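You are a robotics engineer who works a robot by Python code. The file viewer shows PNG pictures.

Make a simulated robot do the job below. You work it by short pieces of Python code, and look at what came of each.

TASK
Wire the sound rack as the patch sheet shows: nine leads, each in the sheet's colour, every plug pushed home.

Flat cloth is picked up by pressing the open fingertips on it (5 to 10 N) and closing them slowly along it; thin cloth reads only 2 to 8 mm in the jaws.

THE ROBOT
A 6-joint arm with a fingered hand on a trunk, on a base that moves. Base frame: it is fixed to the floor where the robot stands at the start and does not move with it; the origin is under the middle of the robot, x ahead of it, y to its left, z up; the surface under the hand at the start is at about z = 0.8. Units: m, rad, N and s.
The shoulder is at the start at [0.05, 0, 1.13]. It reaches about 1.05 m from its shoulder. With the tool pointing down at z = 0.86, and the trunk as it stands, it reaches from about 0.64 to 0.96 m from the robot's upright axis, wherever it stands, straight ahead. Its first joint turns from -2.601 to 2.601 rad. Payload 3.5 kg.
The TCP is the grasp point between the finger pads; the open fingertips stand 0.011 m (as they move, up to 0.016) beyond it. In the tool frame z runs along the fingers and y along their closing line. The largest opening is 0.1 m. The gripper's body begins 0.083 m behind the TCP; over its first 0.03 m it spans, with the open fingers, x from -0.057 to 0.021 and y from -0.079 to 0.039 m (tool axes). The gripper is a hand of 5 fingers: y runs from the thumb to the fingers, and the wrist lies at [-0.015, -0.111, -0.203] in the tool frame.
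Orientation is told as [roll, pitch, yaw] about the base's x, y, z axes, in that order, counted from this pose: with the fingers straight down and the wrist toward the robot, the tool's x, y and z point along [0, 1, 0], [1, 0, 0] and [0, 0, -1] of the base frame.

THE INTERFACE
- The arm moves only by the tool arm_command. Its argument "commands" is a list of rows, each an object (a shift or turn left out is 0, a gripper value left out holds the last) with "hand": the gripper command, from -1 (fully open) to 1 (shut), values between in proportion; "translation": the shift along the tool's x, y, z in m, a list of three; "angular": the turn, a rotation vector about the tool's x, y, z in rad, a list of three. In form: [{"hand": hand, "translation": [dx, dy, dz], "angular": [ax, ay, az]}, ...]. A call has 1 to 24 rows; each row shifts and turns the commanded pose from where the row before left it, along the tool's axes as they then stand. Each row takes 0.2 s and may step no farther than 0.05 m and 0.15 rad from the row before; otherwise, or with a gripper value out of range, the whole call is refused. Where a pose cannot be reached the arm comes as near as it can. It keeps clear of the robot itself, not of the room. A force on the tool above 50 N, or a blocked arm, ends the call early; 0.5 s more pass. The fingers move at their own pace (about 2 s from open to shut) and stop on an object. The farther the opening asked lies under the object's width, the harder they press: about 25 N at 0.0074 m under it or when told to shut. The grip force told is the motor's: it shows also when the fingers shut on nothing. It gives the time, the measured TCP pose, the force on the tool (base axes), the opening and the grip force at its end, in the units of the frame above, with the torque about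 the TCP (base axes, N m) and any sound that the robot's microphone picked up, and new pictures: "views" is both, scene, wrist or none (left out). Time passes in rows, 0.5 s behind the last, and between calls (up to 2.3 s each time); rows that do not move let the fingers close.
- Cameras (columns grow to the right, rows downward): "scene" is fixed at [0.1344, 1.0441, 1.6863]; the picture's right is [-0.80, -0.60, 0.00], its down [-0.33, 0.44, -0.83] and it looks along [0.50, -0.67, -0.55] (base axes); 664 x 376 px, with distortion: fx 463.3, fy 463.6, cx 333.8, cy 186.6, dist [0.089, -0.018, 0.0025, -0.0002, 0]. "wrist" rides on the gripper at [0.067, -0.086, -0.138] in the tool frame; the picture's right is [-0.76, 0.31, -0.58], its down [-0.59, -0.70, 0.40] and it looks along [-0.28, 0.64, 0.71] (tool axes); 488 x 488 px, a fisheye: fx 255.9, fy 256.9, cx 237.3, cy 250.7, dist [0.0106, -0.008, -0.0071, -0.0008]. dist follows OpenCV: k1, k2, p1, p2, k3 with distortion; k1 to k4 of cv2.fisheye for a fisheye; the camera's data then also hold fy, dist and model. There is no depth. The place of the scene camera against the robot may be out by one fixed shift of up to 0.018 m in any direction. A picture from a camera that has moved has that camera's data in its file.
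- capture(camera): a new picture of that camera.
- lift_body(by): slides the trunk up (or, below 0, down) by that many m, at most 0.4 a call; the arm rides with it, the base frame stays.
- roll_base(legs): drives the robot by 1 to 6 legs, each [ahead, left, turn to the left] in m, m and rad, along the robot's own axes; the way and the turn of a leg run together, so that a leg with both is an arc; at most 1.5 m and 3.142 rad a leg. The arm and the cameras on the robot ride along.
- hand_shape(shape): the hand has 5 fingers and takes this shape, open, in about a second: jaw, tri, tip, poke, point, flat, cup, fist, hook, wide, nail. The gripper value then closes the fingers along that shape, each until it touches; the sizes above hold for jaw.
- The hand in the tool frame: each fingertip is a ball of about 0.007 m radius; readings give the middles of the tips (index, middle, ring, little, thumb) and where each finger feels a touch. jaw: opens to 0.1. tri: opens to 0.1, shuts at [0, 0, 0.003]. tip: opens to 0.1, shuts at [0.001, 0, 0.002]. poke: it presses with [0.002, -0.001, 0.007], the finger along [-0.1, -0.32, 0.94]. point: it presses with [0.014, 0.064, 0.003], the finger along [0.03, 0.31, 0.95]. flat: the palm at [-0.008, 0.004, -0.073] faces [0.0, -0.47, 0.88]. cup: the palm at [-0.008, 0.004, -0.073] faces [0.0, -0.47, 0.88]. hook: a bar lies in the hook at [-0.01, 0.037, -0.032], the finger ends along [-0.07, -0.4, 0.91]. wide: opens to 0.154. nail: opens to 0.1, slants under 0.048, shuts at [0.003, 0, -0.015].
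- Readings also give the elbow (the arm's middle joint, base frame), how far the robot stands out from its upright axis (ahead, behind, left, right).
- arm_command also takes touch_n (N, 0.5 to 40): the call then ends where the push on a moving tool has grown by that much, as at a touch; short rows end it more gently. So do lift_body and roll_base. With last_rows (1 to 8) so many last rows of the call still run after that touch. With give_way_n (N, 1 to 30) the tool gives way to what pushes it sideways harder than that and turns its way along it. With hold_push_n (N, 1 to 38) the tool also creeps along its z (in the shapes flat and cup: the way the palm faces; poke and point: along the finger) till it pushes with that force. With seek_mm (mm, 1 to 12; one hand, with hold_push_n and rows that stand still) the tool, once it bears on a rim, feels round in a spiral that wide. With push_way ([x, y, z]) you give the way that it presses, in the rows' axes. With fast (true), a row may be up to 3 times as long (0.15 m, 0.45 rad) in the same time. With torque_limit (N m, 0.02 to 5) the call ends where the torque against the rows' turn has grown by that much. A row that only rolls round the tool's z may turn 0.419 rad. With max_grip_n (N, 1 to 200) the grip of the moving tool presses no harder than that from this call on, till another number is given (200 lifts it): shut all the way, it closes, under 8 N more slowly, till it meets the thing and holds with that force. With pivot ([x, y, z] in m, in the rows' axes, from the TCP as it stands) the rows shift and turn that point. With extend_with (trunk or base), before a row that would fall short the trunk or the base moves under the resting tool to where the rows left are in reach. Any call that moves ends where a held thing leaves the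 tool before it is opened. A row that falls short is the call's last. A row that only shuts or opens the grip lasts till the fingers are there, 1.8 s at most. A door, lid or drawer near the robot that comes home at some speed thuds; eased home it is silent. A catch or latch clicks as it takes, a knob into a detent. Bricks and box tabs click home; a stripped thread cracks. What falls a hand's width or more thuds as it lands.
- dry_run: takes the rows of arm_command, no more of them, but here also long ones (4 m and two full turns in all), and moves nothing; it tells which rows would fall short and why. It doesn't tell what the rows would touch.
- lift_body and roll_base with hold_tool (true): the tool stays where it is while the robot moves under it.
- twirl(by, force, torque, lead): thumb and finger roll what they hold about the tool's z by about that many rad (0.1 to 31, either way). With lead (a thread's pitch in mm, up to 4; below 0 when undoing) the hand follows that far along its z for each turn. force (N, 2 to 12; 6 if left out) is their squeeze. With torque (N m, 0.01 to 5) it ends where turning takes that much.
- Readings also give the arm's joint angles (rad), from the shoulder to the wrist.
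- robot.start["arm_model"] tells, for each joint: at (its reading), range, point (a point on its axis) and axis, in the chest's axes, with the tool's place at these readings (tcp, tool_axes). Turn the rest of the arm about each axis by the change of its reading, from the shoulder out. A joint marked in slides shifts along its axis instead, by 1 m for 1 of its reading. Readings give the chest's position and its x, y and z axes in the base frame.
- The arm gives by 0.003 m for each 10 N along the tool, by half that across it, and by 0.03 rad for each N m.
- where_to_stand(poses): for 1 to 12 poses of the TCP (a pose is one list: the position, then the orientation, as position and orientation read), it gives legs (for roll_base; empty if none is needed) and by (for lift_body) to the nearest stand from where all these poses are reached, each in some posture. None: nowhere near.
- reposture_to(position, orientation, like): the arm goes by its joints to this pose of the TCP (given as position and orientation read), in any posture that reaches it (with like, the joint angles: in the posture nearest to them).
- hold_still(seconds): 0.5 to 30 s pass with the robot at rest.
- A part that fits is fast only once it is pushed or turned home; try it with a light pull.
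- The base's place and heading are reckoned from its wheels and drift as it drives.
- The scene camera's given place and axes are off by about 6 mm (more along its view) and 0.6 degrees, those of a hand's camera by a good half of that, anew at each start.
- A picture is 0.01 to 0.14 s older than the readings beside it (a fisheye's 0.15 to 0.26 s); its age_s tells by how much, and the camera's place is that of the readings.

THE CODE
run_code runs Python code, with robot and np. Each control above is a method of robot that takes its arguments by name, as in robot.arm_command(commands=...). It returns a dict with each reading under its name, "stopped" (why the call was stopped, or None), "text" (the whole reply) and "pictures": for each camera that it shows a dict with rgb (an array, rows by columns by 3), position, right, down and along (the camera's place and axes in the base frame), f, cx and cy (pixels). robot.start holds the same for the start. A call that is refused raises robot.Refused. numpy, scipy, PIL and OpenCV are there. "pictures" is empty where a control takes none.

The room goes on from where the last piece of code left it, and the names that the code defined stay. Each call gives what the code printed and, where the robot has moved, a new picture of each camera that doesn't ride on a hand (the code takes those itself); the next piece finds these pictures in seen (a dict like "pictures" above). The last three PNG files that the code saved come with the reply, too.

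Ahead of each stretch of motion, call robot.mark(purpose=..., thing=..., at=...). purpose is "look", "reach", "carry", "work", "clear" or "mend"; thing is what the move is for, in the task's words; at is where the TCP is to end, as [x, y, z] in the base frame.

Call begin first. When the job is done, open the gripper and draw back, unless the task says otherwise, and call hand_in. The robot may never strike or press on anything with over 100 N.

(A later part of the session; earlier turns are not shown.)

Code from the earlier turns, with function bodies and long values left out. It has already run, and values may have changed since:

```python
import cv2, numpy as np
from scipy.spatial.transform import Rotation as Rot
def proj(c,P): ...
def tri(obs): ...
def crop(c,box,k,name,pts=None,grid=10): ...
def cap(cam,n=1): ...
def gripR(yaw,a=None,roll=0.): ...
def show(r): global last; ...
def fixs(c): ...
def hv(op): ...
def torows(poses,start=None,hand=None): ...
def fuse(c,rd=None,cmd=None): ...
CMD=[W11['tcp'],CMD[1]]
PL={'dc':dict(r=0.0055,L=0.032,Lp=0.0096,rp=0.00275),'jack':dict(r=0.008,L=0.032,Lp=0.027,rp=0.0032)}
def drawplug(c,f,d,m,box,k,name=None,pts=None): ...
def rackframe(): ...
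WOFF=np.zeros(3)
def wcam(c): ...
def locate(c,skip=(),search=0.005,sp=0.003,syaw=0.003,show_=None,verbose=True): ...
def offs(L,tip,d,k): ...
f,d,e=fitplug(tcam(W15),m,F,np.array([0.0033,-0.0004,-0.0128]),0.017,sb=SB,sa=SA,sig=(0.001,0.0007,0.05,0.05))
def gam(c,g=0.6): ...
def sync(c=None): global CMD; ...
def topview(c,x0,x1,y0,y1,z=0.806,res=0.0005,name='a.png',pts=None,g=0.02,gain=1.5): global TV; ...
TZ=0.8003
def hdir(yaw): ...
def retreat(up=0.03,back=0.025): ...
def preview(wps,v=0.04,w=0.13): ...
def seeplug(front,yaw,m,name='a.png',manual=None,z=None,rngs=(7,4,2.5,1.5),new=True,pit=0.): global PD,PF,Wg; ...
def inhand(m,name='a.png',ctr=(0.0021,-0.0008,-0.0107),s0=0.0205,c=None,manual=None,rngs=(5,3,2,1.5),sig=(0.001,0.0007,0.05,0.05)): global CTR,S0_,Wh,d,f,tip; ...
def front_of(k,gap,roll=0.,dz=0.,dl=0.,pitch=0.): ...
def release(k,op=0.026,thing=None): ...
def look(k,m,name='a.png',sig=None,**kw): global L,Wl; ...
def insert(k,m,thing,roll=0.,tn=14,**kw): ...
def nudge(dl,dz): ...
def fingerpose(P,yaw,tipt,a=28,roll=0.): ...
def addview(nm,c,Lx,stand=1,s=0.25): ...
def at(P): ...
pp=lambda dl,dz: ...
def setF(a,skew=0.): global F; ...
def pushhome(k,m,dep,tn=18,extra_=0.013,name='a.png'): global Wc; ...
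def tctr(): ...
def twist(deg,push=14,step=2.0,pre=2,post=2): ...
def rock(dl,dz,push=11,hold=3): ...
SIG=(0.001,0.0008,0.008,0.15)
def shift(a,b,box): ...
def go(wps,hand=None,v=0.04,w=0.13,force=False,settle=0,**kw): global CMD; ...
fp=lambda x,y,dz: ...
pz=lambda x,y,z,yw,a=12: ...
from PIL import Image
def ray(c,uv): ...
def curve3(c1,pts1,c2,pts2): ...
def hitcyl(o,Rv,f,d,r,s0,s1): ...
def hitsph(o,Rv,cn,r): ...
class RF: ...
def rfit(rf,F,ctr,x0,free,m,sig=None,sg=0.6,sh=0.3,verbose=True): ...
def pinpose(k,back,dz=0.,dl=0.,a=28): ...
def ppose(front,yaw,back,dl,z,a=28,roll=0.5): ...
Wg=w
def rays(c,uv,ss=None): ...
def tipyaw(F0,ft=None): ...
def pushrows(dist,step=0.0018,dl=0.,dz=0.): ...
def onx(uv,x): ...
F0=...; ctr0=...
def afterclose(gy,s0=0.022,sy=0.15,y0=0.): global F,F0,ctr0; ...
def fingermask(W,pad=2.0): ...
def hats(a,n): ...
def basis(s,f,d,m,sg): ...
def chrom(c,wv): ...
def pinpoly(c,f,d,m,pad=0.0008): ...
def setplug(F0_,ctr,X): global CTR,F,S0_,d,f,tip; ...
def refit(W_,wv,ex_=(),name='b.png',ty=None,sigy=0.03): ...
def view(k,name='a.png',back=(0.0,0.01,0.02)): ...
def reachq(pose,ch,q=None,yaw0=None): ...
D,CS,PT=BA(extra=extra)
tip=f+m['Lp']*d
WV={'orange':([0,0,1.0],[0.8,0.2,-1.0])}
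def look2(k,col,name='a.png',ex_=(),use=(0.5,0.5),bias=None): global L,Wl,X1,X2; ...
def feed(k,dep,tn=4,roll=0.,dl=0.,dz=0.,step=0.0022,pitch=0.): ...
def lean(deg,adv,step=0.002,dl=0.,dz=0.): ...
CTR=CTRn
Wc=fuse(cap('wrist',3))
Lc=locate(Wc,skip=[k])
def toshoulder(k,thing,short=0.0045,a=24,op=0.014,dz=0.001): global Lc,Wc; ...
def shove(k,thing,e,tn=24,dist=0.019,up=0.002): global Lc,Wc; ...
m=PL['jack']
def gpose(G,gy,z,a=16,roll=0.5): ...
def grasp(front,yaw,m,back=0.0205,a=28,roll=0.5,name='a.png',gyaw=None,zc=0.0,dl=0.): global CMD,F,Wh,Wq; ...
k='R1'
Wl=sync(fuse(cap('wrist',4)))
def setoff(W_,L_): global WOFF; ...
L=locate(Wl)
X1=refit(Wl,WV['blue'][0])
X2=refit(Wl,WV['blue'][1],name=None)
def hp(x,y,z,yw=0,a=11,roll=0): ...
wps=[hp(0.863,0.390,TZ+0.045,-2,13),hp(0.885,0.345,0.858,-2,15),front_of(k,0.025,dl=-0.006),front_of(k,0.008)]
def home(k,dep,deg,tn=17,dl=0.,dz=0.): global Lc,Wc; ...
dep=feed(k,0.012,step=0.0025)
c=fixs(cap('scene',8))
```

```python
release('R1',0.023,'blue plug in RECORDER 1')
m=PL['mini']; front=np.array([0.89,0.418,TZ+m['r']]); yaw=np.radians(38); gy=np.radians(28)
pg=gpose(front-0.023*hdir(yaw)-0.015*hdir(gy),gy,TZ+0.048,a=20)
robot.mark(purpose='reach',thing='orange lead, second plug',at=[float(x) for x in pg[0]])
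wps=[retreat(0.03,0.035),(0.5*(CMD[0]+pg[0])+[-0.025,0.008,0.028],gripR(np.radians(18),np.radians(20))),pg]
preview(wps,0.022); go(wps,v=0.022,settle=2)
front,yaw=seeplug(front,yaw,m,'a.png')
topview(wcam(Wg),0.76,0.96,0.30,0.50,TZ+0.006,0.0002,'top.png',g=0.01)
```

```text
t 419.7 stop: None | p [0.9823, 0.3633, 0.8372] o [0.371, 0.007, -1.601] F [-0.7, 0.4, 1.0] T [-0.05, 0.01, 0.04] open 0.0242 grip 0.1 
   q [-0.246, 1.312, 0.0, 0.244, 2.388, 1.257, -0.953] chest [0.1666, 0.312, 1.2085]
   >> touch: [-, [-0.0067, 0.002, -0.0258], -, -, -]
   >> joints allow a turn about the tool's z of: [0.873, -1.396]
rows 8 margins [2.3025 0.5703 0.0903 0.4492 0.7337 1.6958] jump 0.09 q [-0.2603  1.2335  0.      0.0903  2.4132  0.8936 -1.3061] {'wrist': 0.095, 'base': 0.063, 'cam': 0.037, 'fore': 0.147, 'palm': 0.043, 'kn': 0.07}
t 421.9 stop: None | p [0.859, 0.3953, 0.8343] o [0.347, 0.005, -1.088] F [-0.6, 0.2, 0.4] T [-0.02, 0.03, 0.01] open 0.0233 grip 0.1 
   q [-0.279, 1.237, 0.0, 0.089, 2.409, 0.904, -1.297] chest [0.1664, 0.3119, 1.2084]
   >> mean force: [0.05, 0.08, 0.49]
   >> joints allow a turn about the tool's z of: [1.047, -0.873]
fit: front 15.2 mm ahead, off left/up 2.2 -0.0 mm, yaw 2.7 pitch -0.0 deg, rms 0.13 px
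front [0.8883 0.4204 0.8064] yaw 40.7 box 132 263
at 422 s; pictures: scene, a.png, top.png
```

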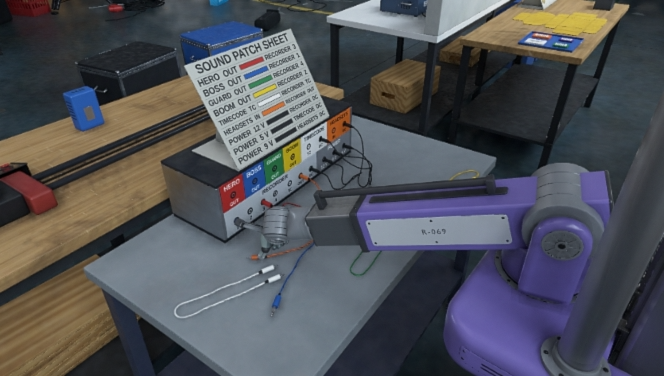

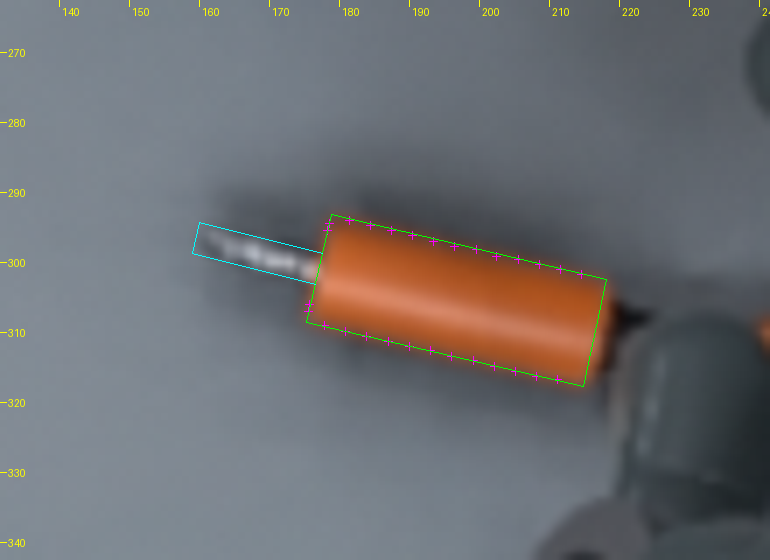

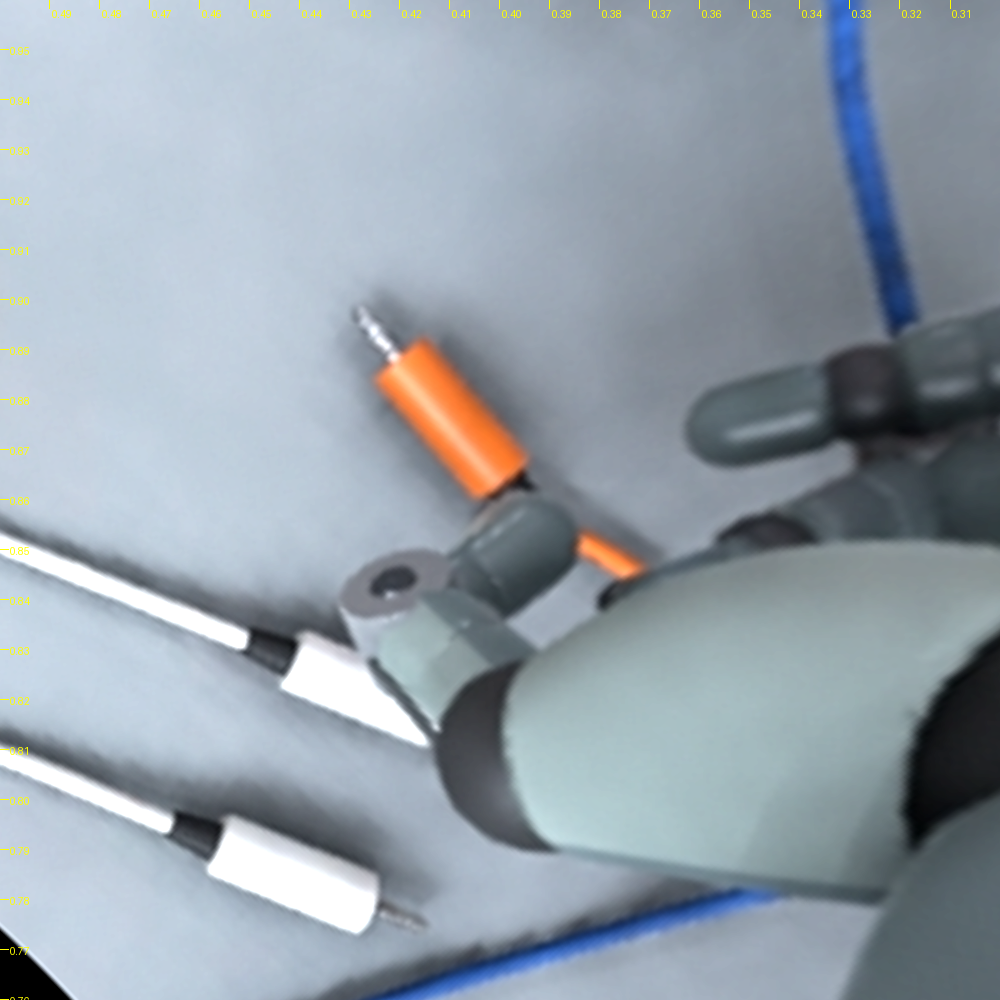

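```python
gy=np.radians(30)
robot.mark(purpose='reach',thing='orange lead, second plug',at=[float(x) for x in gpose(front-0.021*hdir(yaw),gy,TZ+0.008,20)[0]])
ok=grasp(front,yaw,m,back=0.021,a=20,roll=0.3,gyaw=gy)
afterclose(gy,s0=0.021,y0=0.06)
```

```text
t 424.3 stop: None | p [0.8725, 0.4034, 0.7947] o [0.35, 0.004, -1.054] F [1.3, -1.1, 2.7] T [-0.07, -0.01, 0.01] open 0.0234 grip 0.0 
   q [-0.281, 1.18, 0.0, 0.115, 2.379, 0.841, -1.271] chest [0.1662, 0.3118, 1.2085]
   >> touch: [[-0.0026, 0.0167, -0.0075], -, -, -, -]
   >> joints allow a turn about the tool's z of: [1.222, -0.698]
t 426.8 stop: None | p [0.8731, 0.4036, 0.7936] o [0.35, 0.004, -1.054] F [-1.1, 0.9, 2.3] T [0.03, 0.06, 0.02] open 0.0052 grip 5.2 
   q [-0.281, 1.178, 0.0, 0.117, 2.381, 0.841, -1.271] chest [0.1661, 0.312, 1.2085]
   >> mean force: [-0.13, 0.13, 2.13]
   >> touch: [[0.003, 0.0045, -0.0137], -, -, -, [0.0029, -0.008, -0.0117]]
   >> joints allow a turn about the tool's z of: [1.222, -0.698]
pinch height over axis mm [3.2 2.1]
fit: front 20.8 mm ahead, off left/up 0.9 -0.2 mm, yaw 0.6 pitch -0.0 deg, rms 0.13 px
ctr0 [ 0.0026 -0.0008 -0.0122] yaw in hand 4.1, tip line 0.6
at 427 s; pictures: scene, a.png
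```

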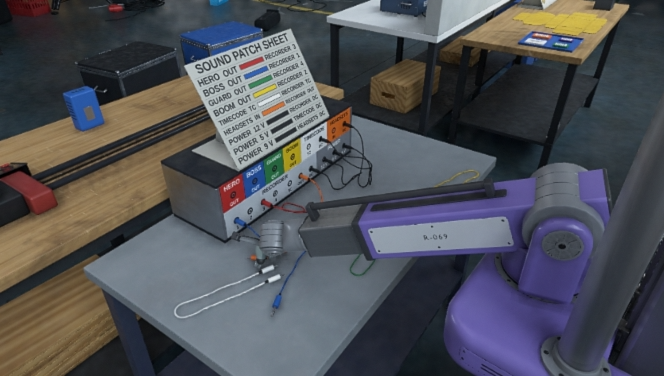

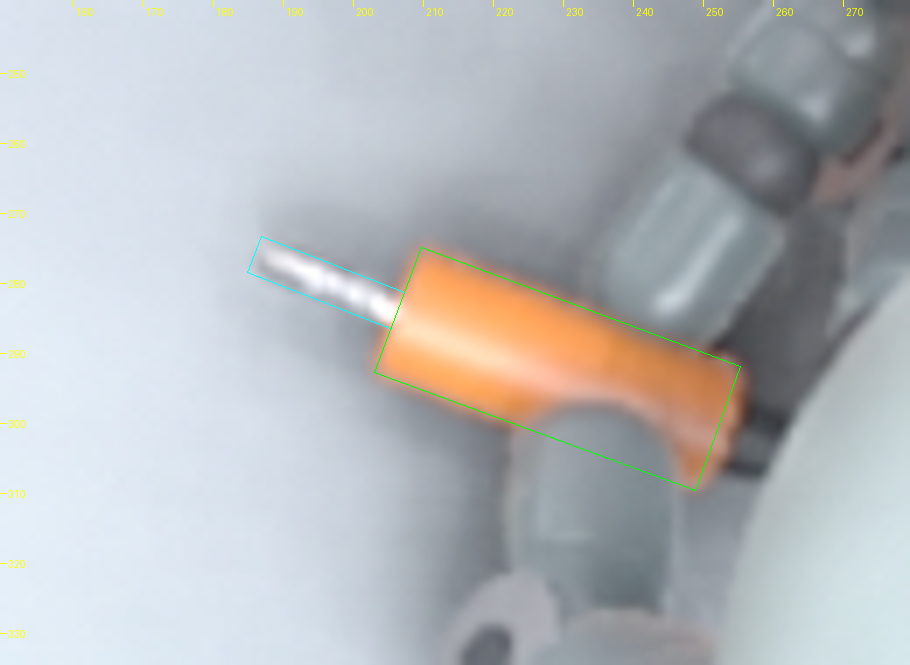

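```python
k='H_IN'
robot.mark(purpose='carry',thing='orange lead to HEADSETS IN',at=[float(x) for x in front_of(k,0.008)[0]])
show(robot.arm_command(commands=[{'hand':1.0}],max_grip_n=10))
F=F0@Rot.from_euler('z',0.03).as_matrix(); d=F[:,0]; f=CTR+S0_*d; tip=f+m['Lp']*d
wps=[(CMD[0]+[-0.01,-0.008,0.06],CMD[1]),hp(0.81,0.27,0.965,12,20),hp(0.82,0.05,1.0,3,20),hp(0.87,-0.095,0.97,0,20),front_of(k,0.04,dz=0.004),front_of(k,0.010)]
preview(wps,0.03); go(wps,hand=1.0,v=0.03,settle=2,max_grip_n=15)
e=look2(k,'orange')
```

```text
t 427.4 stop: None | p [0.8732, 0.4034, 0.7936] o [0.35, 0.004, -1.054] F [-0.4, 0.5, 2.1] T [0.03, 0.03, 0.0] open 0.0046 grip 9.8 
   q [-0.281, 1.178, 0.0, 0.117, 2.381, 0.841, -1.271] chest [0.1661, 0.312, 1.2085]
   >> mean force: [-0.47, 0.77, 2.75]
   >> touch: [[0.0033, 0.0056, -0.0135], -, -, -, [0.0042, -0.0085, -0.0116]]
   >> joints allow a turn about the tool's z of: [1.222, -0.698]
rows 26 margins [2.0879 0.5336 0.0198 0.2556 0.9037 1.278 ] jump 0.05 q [ 0.4425  1.4405  0.      0.265   2.576   0.9345 -1.6636] {'wrist': 0.111, 'base': 0.08, 'cam': 0.046, 'fore': 0.161, 'palm': 0.046, 'kn': 0.072}
t 430.7 stop: None | p [0.8177, 0.1115, 0.9741] o [0.351, 0.006, -1.468] F [-0.1, -0.4, 0.1] T [0.02, -0.02, -0.03] open 0.0028 grip 6.4 
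   q [0.18, 1.478, 0.0, 0.038, 2.532, 1.045, -1.546] chest [0.1658, 0.311, 1.2072]
   >> touch: [[0.0059, 0.0034, -0.0135], -, -, -, [0.0064, -0.0075, -0.0097]]
   >> joints allow a turn about the tool's z of: [1.222, -0.349]
t 434.3 stop: None | p [0.9665, -0.1169, 0.9234] o [0.35, -0.004, -1.573] F [0.2, 0.5, 0.2] T [-0.02, 0.01, 0.0] open 0.002 grip 7.6 
   q [0.431, 1.438, 0.0, 0.264, 2.576, 0.929, -1.663] chest [0.1662, 0.3102, 1.2081]
   >> mean force: [0.02, -0.15, -0.2]
   >> touch: [[0.0033, 0.0038, -0.0121], -, -, -, [0.0031, -0.0063, -0.0096]]
   >> joints allow a turn about the tool's z of: [0.698, -0.524]
locate ['H_IN'] shift mm [0.6 0.1 0. ] rot deg [ 0. -0.  0.] max res px 0.0
fit: front 21.8 mm ahead, off left/up 1.1 -0.6 mm, yaw -0.0 pitch 3.6 deg, rms 0.38 px
s 21.8 left 1.4 up -0.8 yaw 1.0±0.7 pitch 4.7±1.0 r 5.77 L 30.49 sg 1.16 sh 0.30 Lp 14.00 rp 1.75 rms 9.60
s 22.2 left 2.0 up -0.7 yaw 0.2±0.4 pitch 6.6±0.6 r 5.83 L 31.37 sg 1.41 sh 0.30 Lp 14.00 rp 1.75 rms 2.46
tip line -1.0
pin vs H_IN: gap 7.3 left 0.9 up 0.9 mm; axis yaw -0.7 pitch 5.7 deg
at 434 s; pictures: scene, b.png, a.png
```

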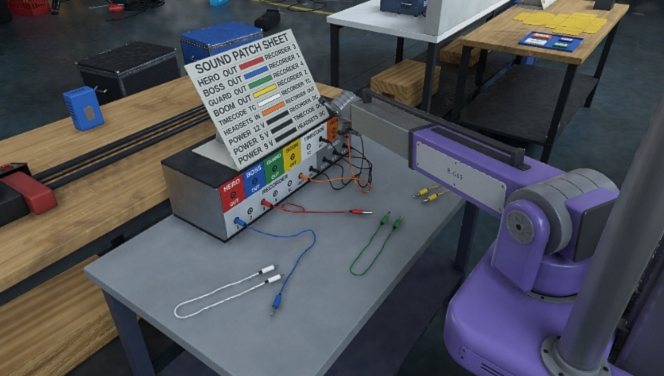

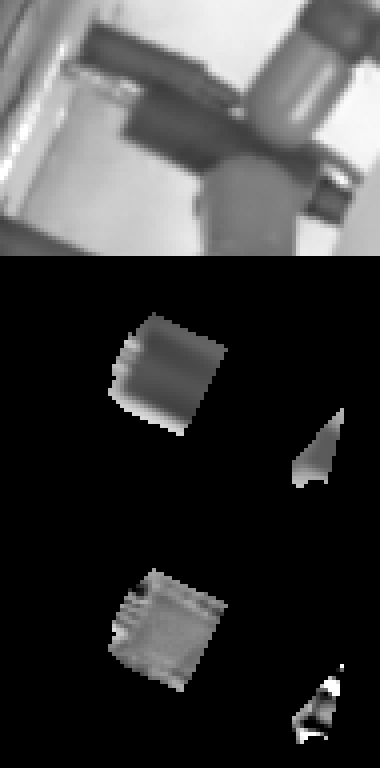

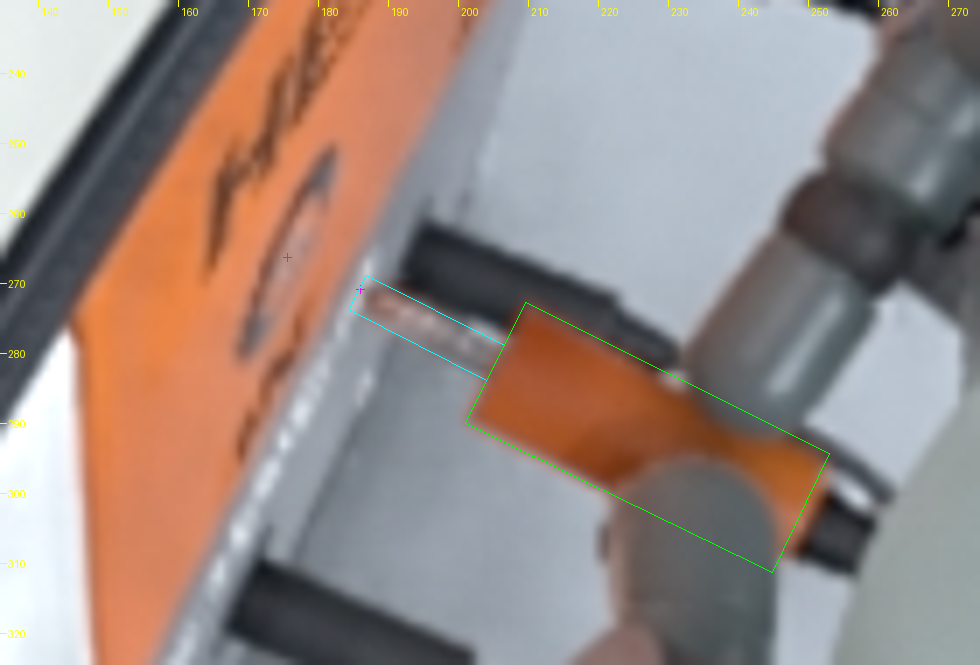

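```python
X=0.5*(X1+X2); X[3]-=np.radians(0.4); X[4]-=np.radians(0.6); setplug(F0,ctr0,X); offs(L,tip,d,k)
robot.mark(purpose='work',thing='orange lead into HEADSETS IN',at=[float(x) for x in front_of(k,-m['Lp'])[0]])
dep=feed(k,0.0075,tn=5); view(k,back=(0,0.007,0.014,0.04))
```

```text
pin vs H_IN: gap 7.3 left 0.7 up 0.5 mm; axis yaw -1.1 pitch 5.1 deg
t 436.3 stop: stopped in row 7: the force on the tool changed by as much as was asked; the commanded pose now lies on the row's line, as far along as the tool got | p [0.9722, -0.1162, 0.9261] o [0.266, 0.008, -1.553] F [-1.5, 0.0, -0.1] T [-0.03, -0.05, -0.04] open 0.0016 grip 12.0 
   q [0.422, 1.454, 0.0, 0.283, 2.585, 1.005, -1.735] chest [0.166, 0.3101, 1.2081]
   >> touch: [[0.0018, 0.0051, -0.0098], -, -, -, [0.0022, -0.0061, -0.0084]]
   >> joints allow a turn about the tool's z of: [0.524, -0.524]
   >> stopped in row 7: the force on the tool changed by as much as was asked; the commanded pose now lies on the row's line, as far along as the tool got
no sockets
pin vs H_IN: gap -12.0 left -1.1 up -1.5 mm; axis yaw -0.0 pitch 0.2 deg
at 436 s; pictures: scene, a.png
```

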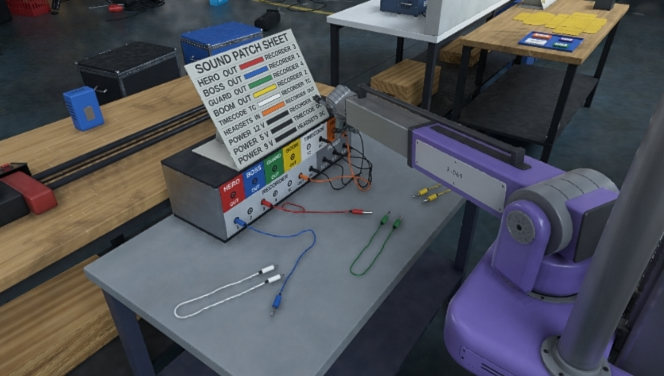

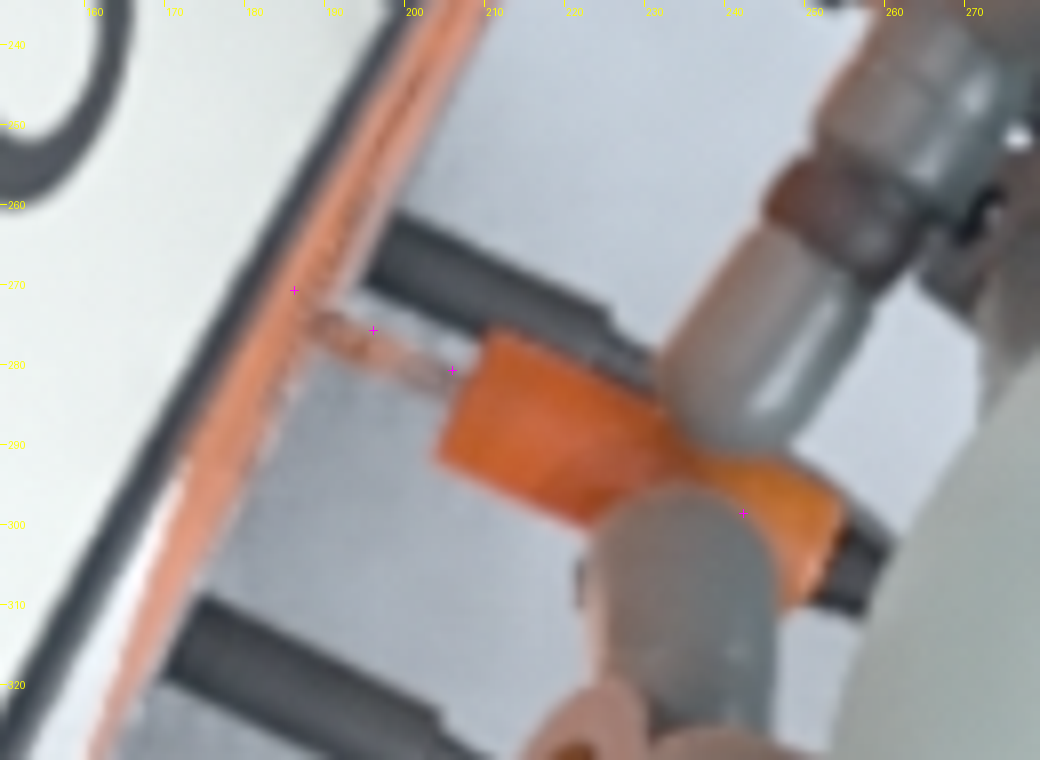

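```python
def relocate(W_,k):
    Lc=locate(W_,skip=[k],verbose=False)
    if not Lc['obs']:
        sh=L['position']-wcam(Wl)['position']; Lc['position']=Lc['position']+sh; Lc['tcp']=Lc['tcp']+sh
    return Lc
def depth(k,m,name=None,fit=False):
    global Wc,Lc
    Wc=fuse(cap('wrist',3)); Lc=relocate(Wc,k); e=offs(Lc,tip,d,k); return e@rackframe()[0]
dep=depth(k,m); print(last['fingertips'],np.degrees(tipyaw(F0)))
Wc=fuse(cap('wrist',6))
inhand(m,None,CTR,S0_,c=Wc,rngs=(4,3,2,1.5),sig=SIG)
X2=refit(Wc,WV['orange'][1],name='b.png'); setplug(F0,ctr0,X2); e=offs(Lc,tip,d,k)
drawplug(gam(Lc,0.8),Lc['tcp']+Lc['R']@f,Lc['R']@d,m,(165,245,275,325),9,'a.png',proj(Lc,[PT[k]]))
```

```text
no sockets
pin vs H_IN: gap -0.8 left 0.3 up -0.7 mm; axis yaw -0.0 pitch 0.2 deg
[[0.0061, 0.0064, -0.0171], [-0.0083, -0.0163, -0.0483], [-0.0237, -0.0198, -0.0552], [-0.0317, -0.016, -0.0633], [0.0027, -0.0117, -0.0137]] 6.112631533033412
fit: front 20.2 mm ahead, off left/up -0.1 -0.3 mm, yaw -0.0 pitch 0.5 deg, rms 0.25 px
s 20.6 left 2.0 up -1.2 yaw 1.4±0.5 pitch 5.1±0.8 r 5.86 L 31.66 sg 1.46 sh 0.30 Lp 14.00 rp 1.75 rms 2.58
pin vs H_IN: gap 0.6 left 1.3 up -1.0 mm; axis yaw 1.2 pitch 0.2 deg
at 436 s; pictures: b.png, a.png
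```

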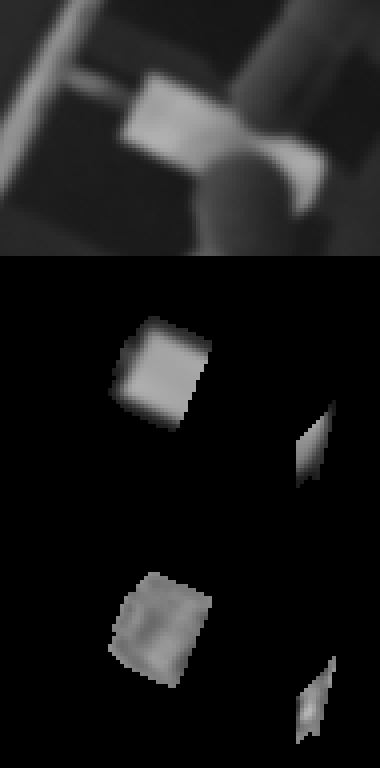

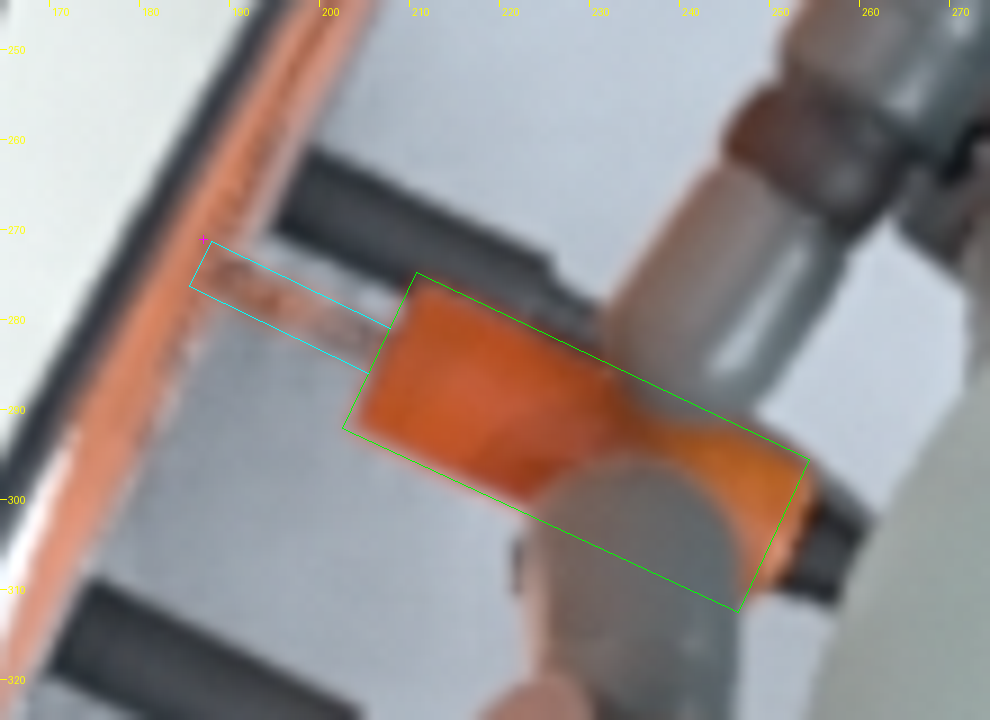

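```python
def retry(k,dl,dz,dep=0.0075,tn=5):
    n,l=rackframe(); Rz=Rot.from_euler('z',-WOFF[2]); no,lo=Rz.apply(n),Rz.apply(l); p,R=CMD; o=dl*lo+[0,0,dz]
    ps=[(p-0.002*no+0.3*o,R),(p-0.002*no+o,R),(p-0.002*no+o,R)]+[(p+o+s*no,R) for s in np.arange(0,dep+0.001,0.002)]
    show(robot.arm_command(commands=torows(ps),touch_n=tn)); sync(); return depth(k,m)
robot.mark(purpose='mend',thing='orange lead into HEADSETS IN',at=[float(x) for x in front_of(k,-m['Lp'])[0]])
dep=retry(k,-0.0008,0.0019); view(k,back=(0,0.007,0.014,0.04))
```

```text
t 438.5 stop: None | p [0.9828, -0.1176, 0.9287] o [0.266, 0.008, -1.553] F [0.1, -0.6, -0.9] T [0.01, -0.03, 0.01] open 0.0 grip 13.5 
   q [0.419, 1.459, 0.0, 0.291, 2.585, 1.012, -1.733] chest [0.1662, 0.3102, 1.2081]
   >> joints allow a turn about the tool's z of: [0.349, -0.524]
no sockets
pin vs H_IN: gap -8.6 left 0.7 up 0.4 mm; axis yaw 1.2 pitch 0.2 deg
at 439 s; pictures: scene, a.png
```

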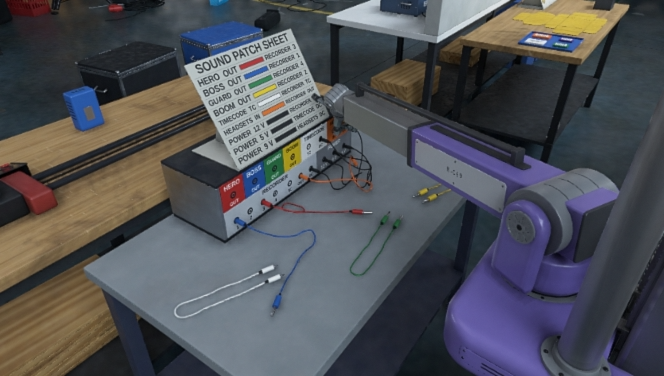

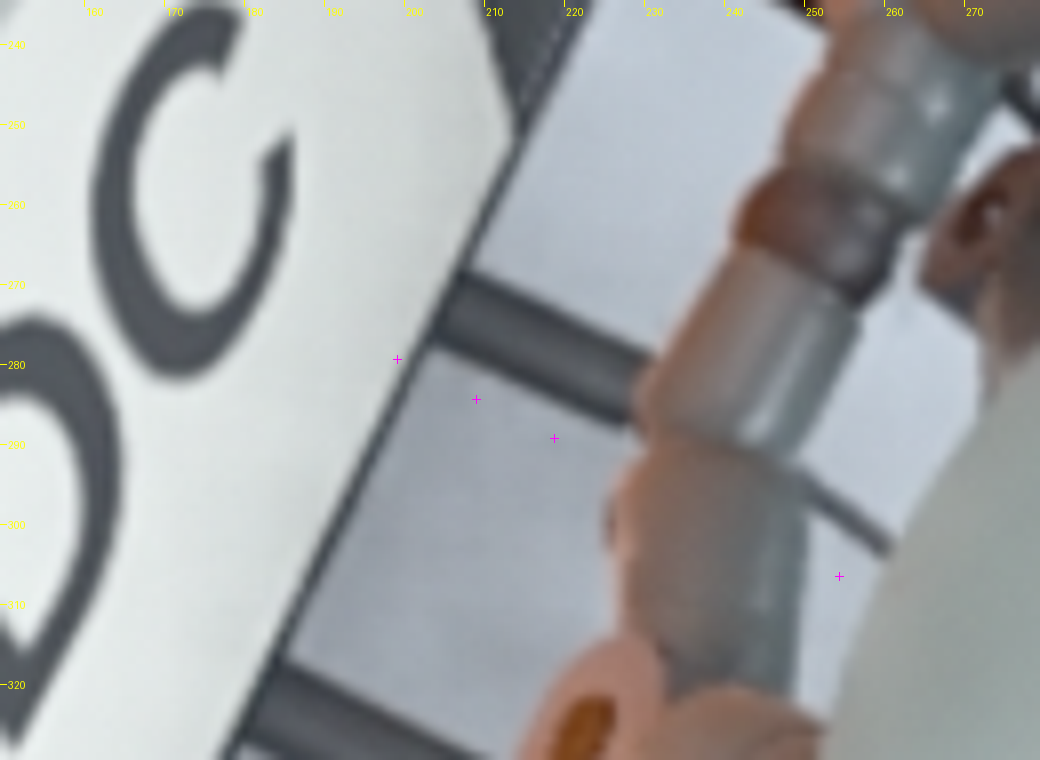

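```python
c=fixs(cap('scene',8)); crop(c,(290,130,400,220),9,'sc.png')
w=fuse(cap('wrist',3)); Image.fromarray(np.clip(gam(w)['rgb'],0,255).astype(np.uint8)).resize((976,976)).save('w.png')
topview(c,0.72,1.02,-0.25,0.15,TZ+0.006,0.0004,'top.png',gain=1.5)
```

```text
at 439 s; pictures: sc.png, w.png, top.png
```

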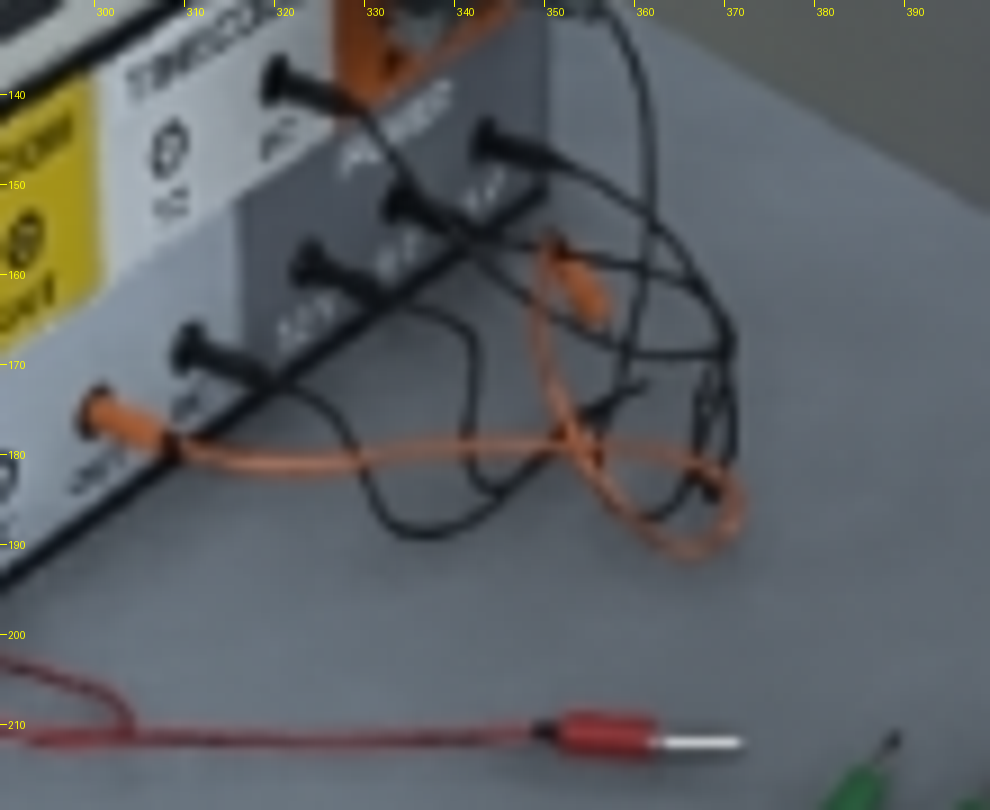

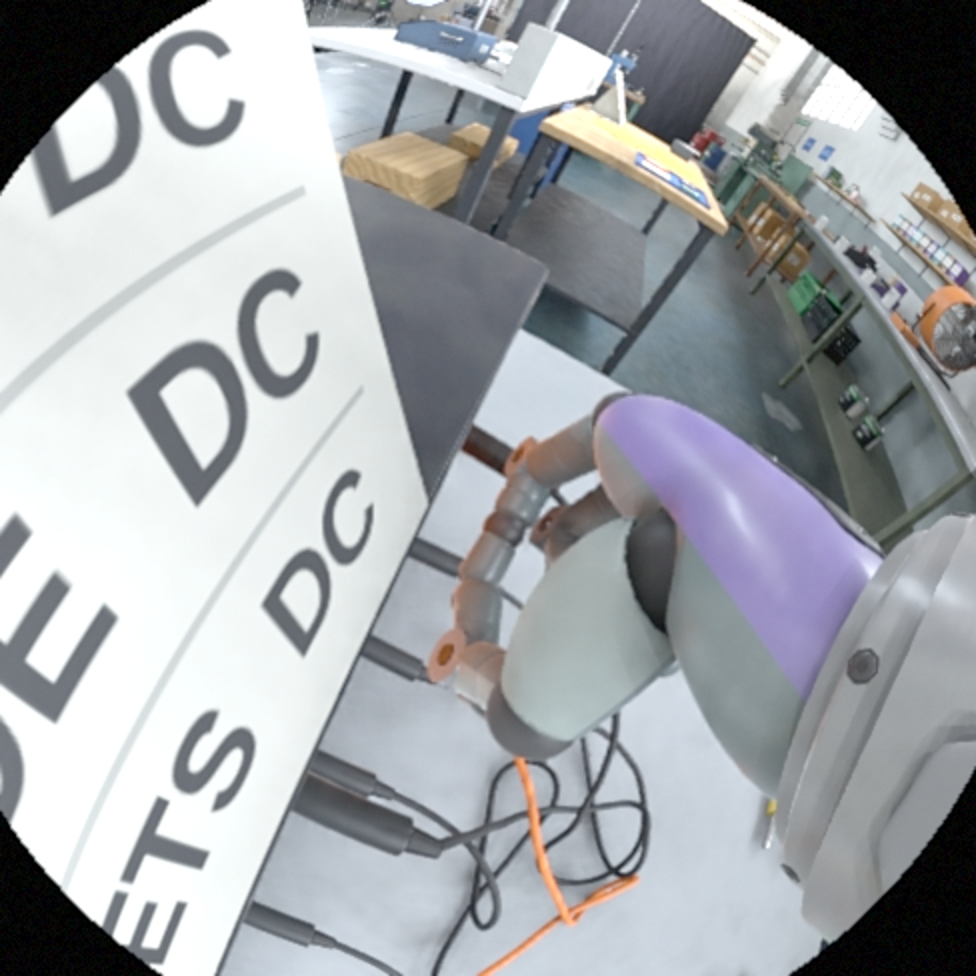

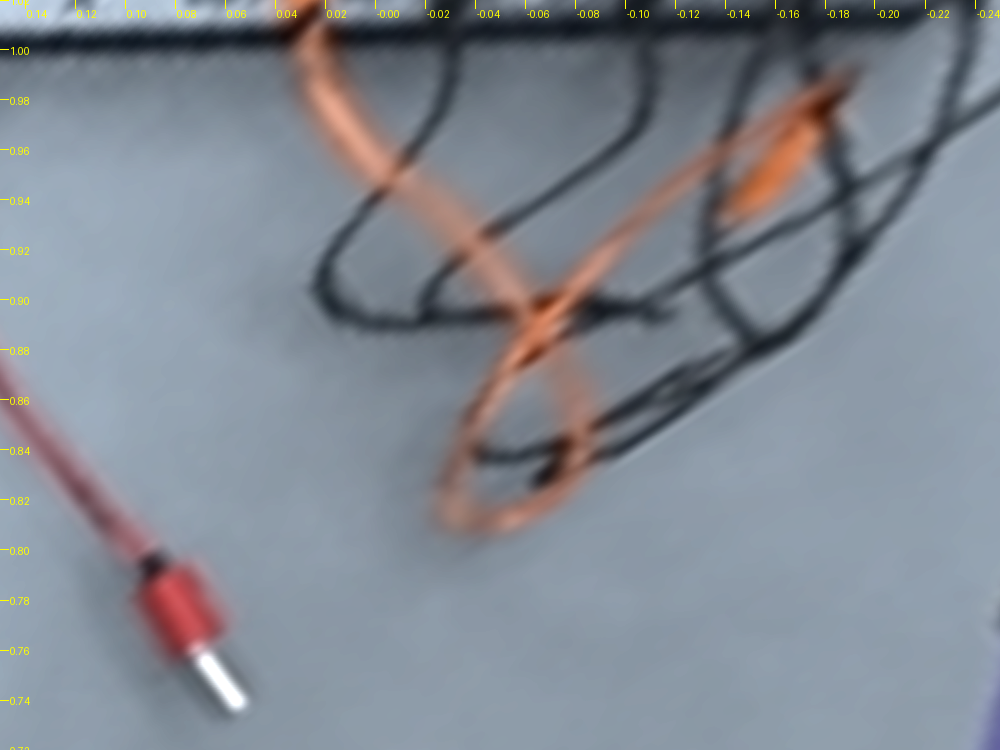

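```python
tg=gpose(np.array([0.84,-0.055,0]),0.,0.935,a=20)
robot.mark(purpose='mend',thing='orange lead: the dropped plug',at=[float(x) for x in tg[0]])
sync(); wps=[retreat(0.02,0.05),tg]
preview(wps,0.025); go(wps,hand=hv(0.024),v=0.025,settle=2)
Wg=fuse(cap('wrist',5),cmd=CMD[0]); Lg=locate(Wg)
crop(gam(Lg),(90,200,270,380),6,'w.png')
c=fixs(cap('scene',8)); crop(c,(290,130,400,220),9,'sc.png')
```

```text
rows 8 margins [2.1083 0.7404 0.0493 0.2584 0.9955 1.232 ] jump 0.03 q [ 0.4476  1.4036  0.      0.1308  2.5763  0.9007 -1.6544] {'wrist': 0.124, 'base': 0.095, 'cam': 0.057, 'fore': 0.172, 'palm': 0.058, 'kn': 0.083}
t 441.1 stop: None | p [0.8412, -0.0584, 0.9217] o [0.343, 0.006, -1.574] F [0.1, -0.5, -0.9] T [-0.03, 0.01, -0.02] open 0.0233 grip 0.0 
   q [0.435, 1.407, 0.0, 0.129, 2.573, 0.908, -1.653] chest [0.1658, 0.3104, 1.2081]
   >> mean force: [-0.12, -0.11, 0.25]
   >> joints allow a turn about the tool's z of: [1.222, -0.524]
locate ['H_IN'] shift mm [ 1.2 -0.2  0.4] rot deg [-0.01 -0.01  0.01] max res px 0.01
at 441 s; pictures: scene, w.png, sc.png
```

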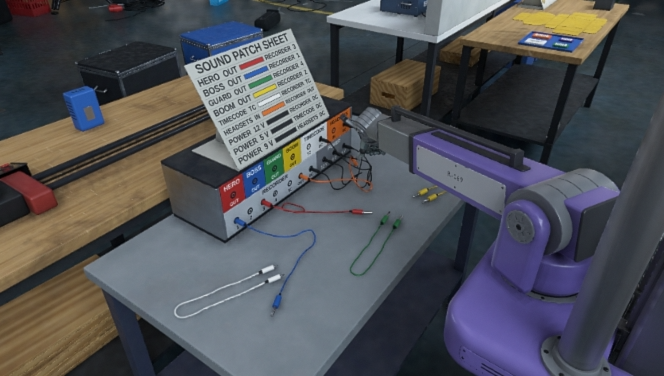

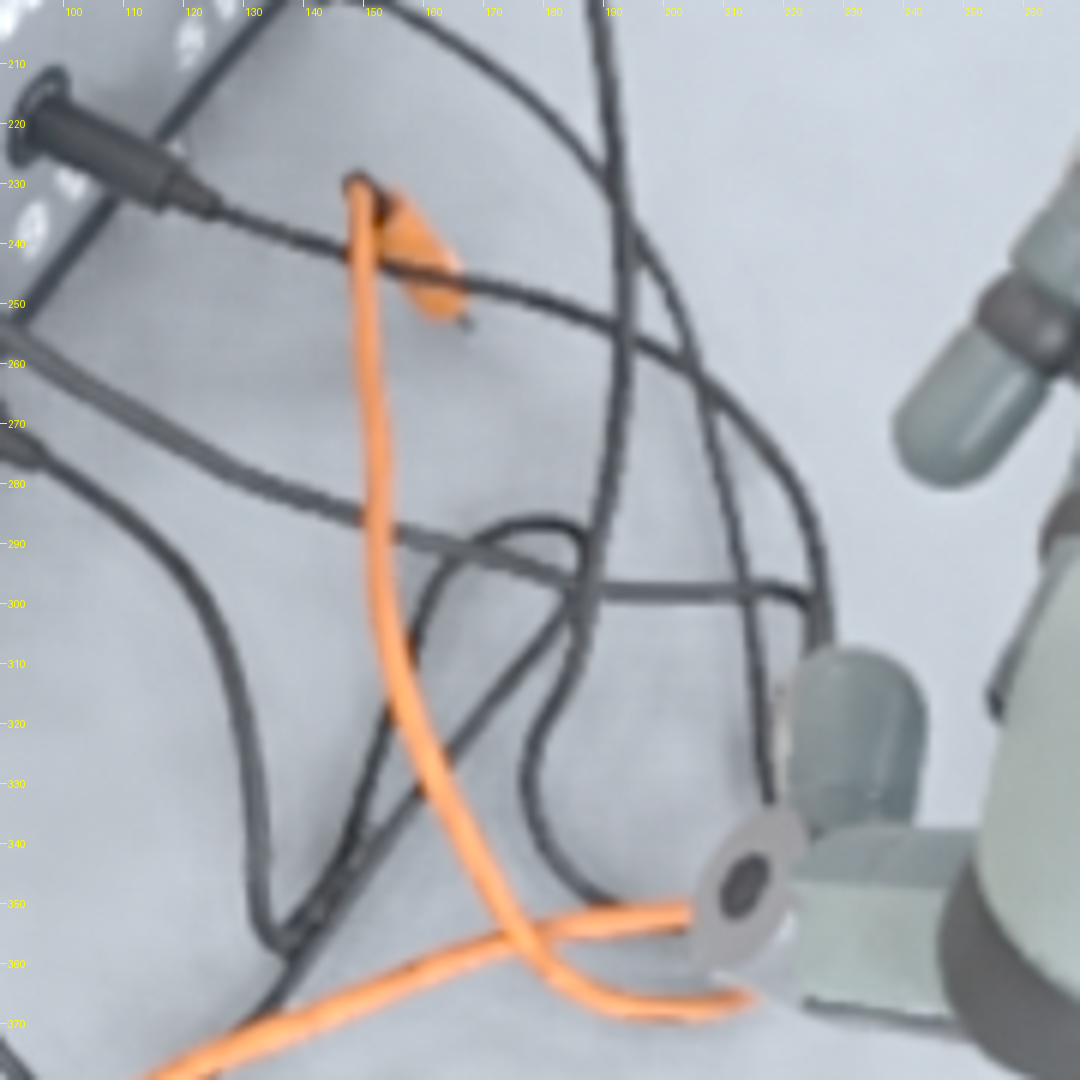

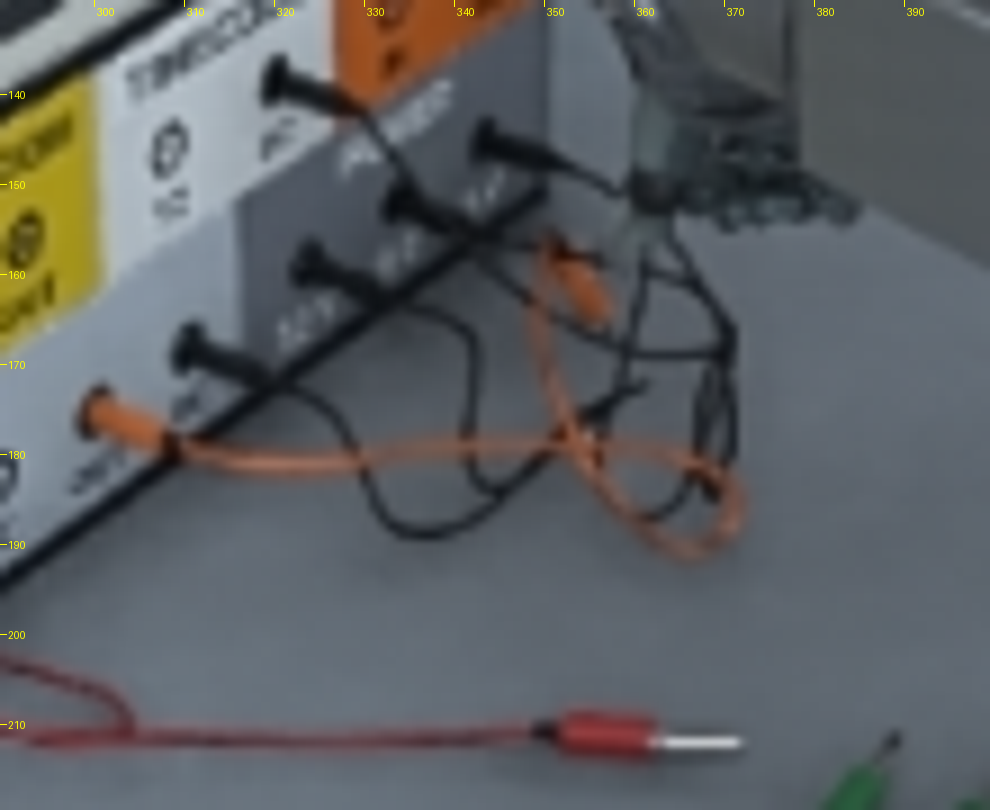

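```python
def curve3(c1,pts1,c2,pts2,z0=0.798,z1=0.93):
    pts2=np.array(pts2,float); t=np.linspace(0,len(pts2)-1,300); dense=np.stack([np.interp(t,np.arange(len(pts2)),pts2[:,j]) for j in range(2)],1); out=[]
    for uv in pts1:
        r=rays(c1,[uv])[0]; zs=np.linspace(z0,z1,300); Ps=np.array([c1['position']+r*(z-c1['position'][2])/r[2] for z in zs])
        pr=proj(c2,Ps); dd=np.linalg.norm(pr[:,None]-dense[None],axis=2).min(1); i=dd.argmin(); out.append(np.r_[Ps[i],dd[i]])
    return np.array(out)
print('tail',tri([(Lg,(149,229.5)),(c,(350.5,156))]),'front',tri([(Lg,(164.5,250.5)),(c,(356,164.5))]))
so=[(350.3,156.5),(348.8,162),(349.2,168),(351,174),(354,180.5),(358,186),(362.5,190),(367,191),(371,188),(371.3,184),(369,181.5)]
print(curve3(Lg,[(150,243),(152,265),(152.5,288),(156,312),(163,330),(171,347),(180,360),(192,366.5),(210,366)],c,so))
print('T_DC strand',curve3(Lg,[(110,269),(130,280),(152,288),(175,294),(200,298),(220,298)],c,[(330,142.5),(336,151),(343,159),(350,165),(358,168.5),(366,169),(370,168)]))
print('H_DC strand',curve3(Lg,[(189,205),(193,240),(192,270),(187,300),(179,325),(182,342)],c,[(361,150),(361,160),(359.5,168),(357,176),(356,181),(358,186),(362,187)]))
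print('other orange',curve3(Lg,[(120,378),(150,364),(175,355),(200,351.5)],c,[(310,180),(322,181),(340,179),(352,178.7),(362,179.5),(369,181.5)]))
```

```text
tail (array([ 0.9526, -0.1358,  0.842 ]), [array([-0.5,  0.1]), array([ 0.2, -0. ])]) front (array([ 0.9301, -0.1378,  0.8139]), [array([ 0., -0.]), array([-0.,  0.])])
[[ 0.9356 -0.1098  0.858   0.1074]
 [ 0.9159 -0.0788  0.8744  0.0368]
 [ 0.9171 -0.083   0.8196  0.0127]
 [ 0.8953 -0.0483  0.8523  0.0336]
 [ 0.8826 -0.0371  0.8479  0.0106]
 [ 0.8655 -0.0064  0.9256  0.0366]
 [ 0.8575 -0.0208  0.8364  0.0033]
 [ 0.8441 -0.0231  0.821   0.027 ]
 [ 0.8256 -0.0356  0.8015  0.053 ]]
T_DC strand [[ 0.9386 -0.0474  0.8938  0.0454]
 [ 0.9251 -0.0551  0.8757  0.021 ]
 [ 0.9089 -0.0663  0.8567  0.0139]
 [ 0.8882 -0.0756  0.8474  0.0155]
 [ 0.8644 -0.0831  0.8479  0.0568]
 [ 0.8465 -0.0898  0.8527  0.0202]]
H_DC strand [[ 0.9213 -0.1722  0.8686  3.6196]
 [ 0.8908 -0.1074  0.8964  0.0291]
 [ 0.882  -0.0956  0.8691  0.0328]
 [ 0.8752 -0.0761  0.8457  0.0188]
 [ 0.8733 -0.059   0.817   0.0264]
 [ 0.863  -0.0436  0.8161  0.0376]]
other orange [[ 0.8976  0.0202  0.8461  0.0929]
 [ 0.8801 -0.0042  0.8421  0.0811]
 [ 0.8635 -0.0225  0.8395  0.004 ]
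 [ 0.8436 -0.0361  0.8377  0.0761]]
at 441 s; pictures: none, as the robot has not moved
```

```python
Lg0=Lg; Gc=np.array([0.887,-0.041,0.8495]); gy=np.radians(-42)
pg=gpose(Gc-0.010*hdir(gy),gy,Gc[2]+0.036,a=16)
robot.mark(purpose='mend',thing='orange lead: pinch its cable',at=[float(x) for x in gpose(Gc,gy,Gc[2]+0.002,a=16)[0]])
preview([pg],0.015); go([pg],hand=hv(0.020),v=0.015,settle=2)
Wg=fuse(cap('wrist',5),cmd=CMD[0]); Lg=locate(Wg)
S=np.array([[0.9356,-0.1098,0.858],[0.909,-0.066,0.861],[0.8953,-0.0483,0.8523],[0.8826,-0.0371,0.8479],[0.8575,-0.0208,0.8364]])
crop(gam(Lg),(110,220,290,380),6,'w.png',proj(Lg,S))
```

```text
rows 7 margins [2.1348 0.708  0.0756 0.3209 0.5473 1.4263] jump 0.14 q [ 0.3138  1.3712  0.      0.256   2.4508  1.4598 -0.943 ] {'wrist': 0.068, 'base': 0.073, 'cam': 0.035, 'fore': 0.126, 'palm': 0.099, 'kn': 0.156}
t 443.4 stop: None | p [0.8796, -0.0408, 0.8723] o [0.272, 0.002, -2.307] F [-0.3, 0.2, 0.6] T [-0.04, 0.02, -0.02] open 0.0199 grip 0.1 
   q [0.304, 1.374, 0.0, 0.255, 2.449, 1.466, -0.946] chest [0.1662, 0.3104, 1.2081]
   >> mean force: [0.21, 0.07, -0.29]
   >> joints allow a turn about the tool's z of: [0.873, -1.571]
locate ['H_IN'] shift mm [-0.2 -0.3  0.1] rot deg [-0.  0. -0.] max res px 0.0
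at 443 s; pictures: scene, w.png
```

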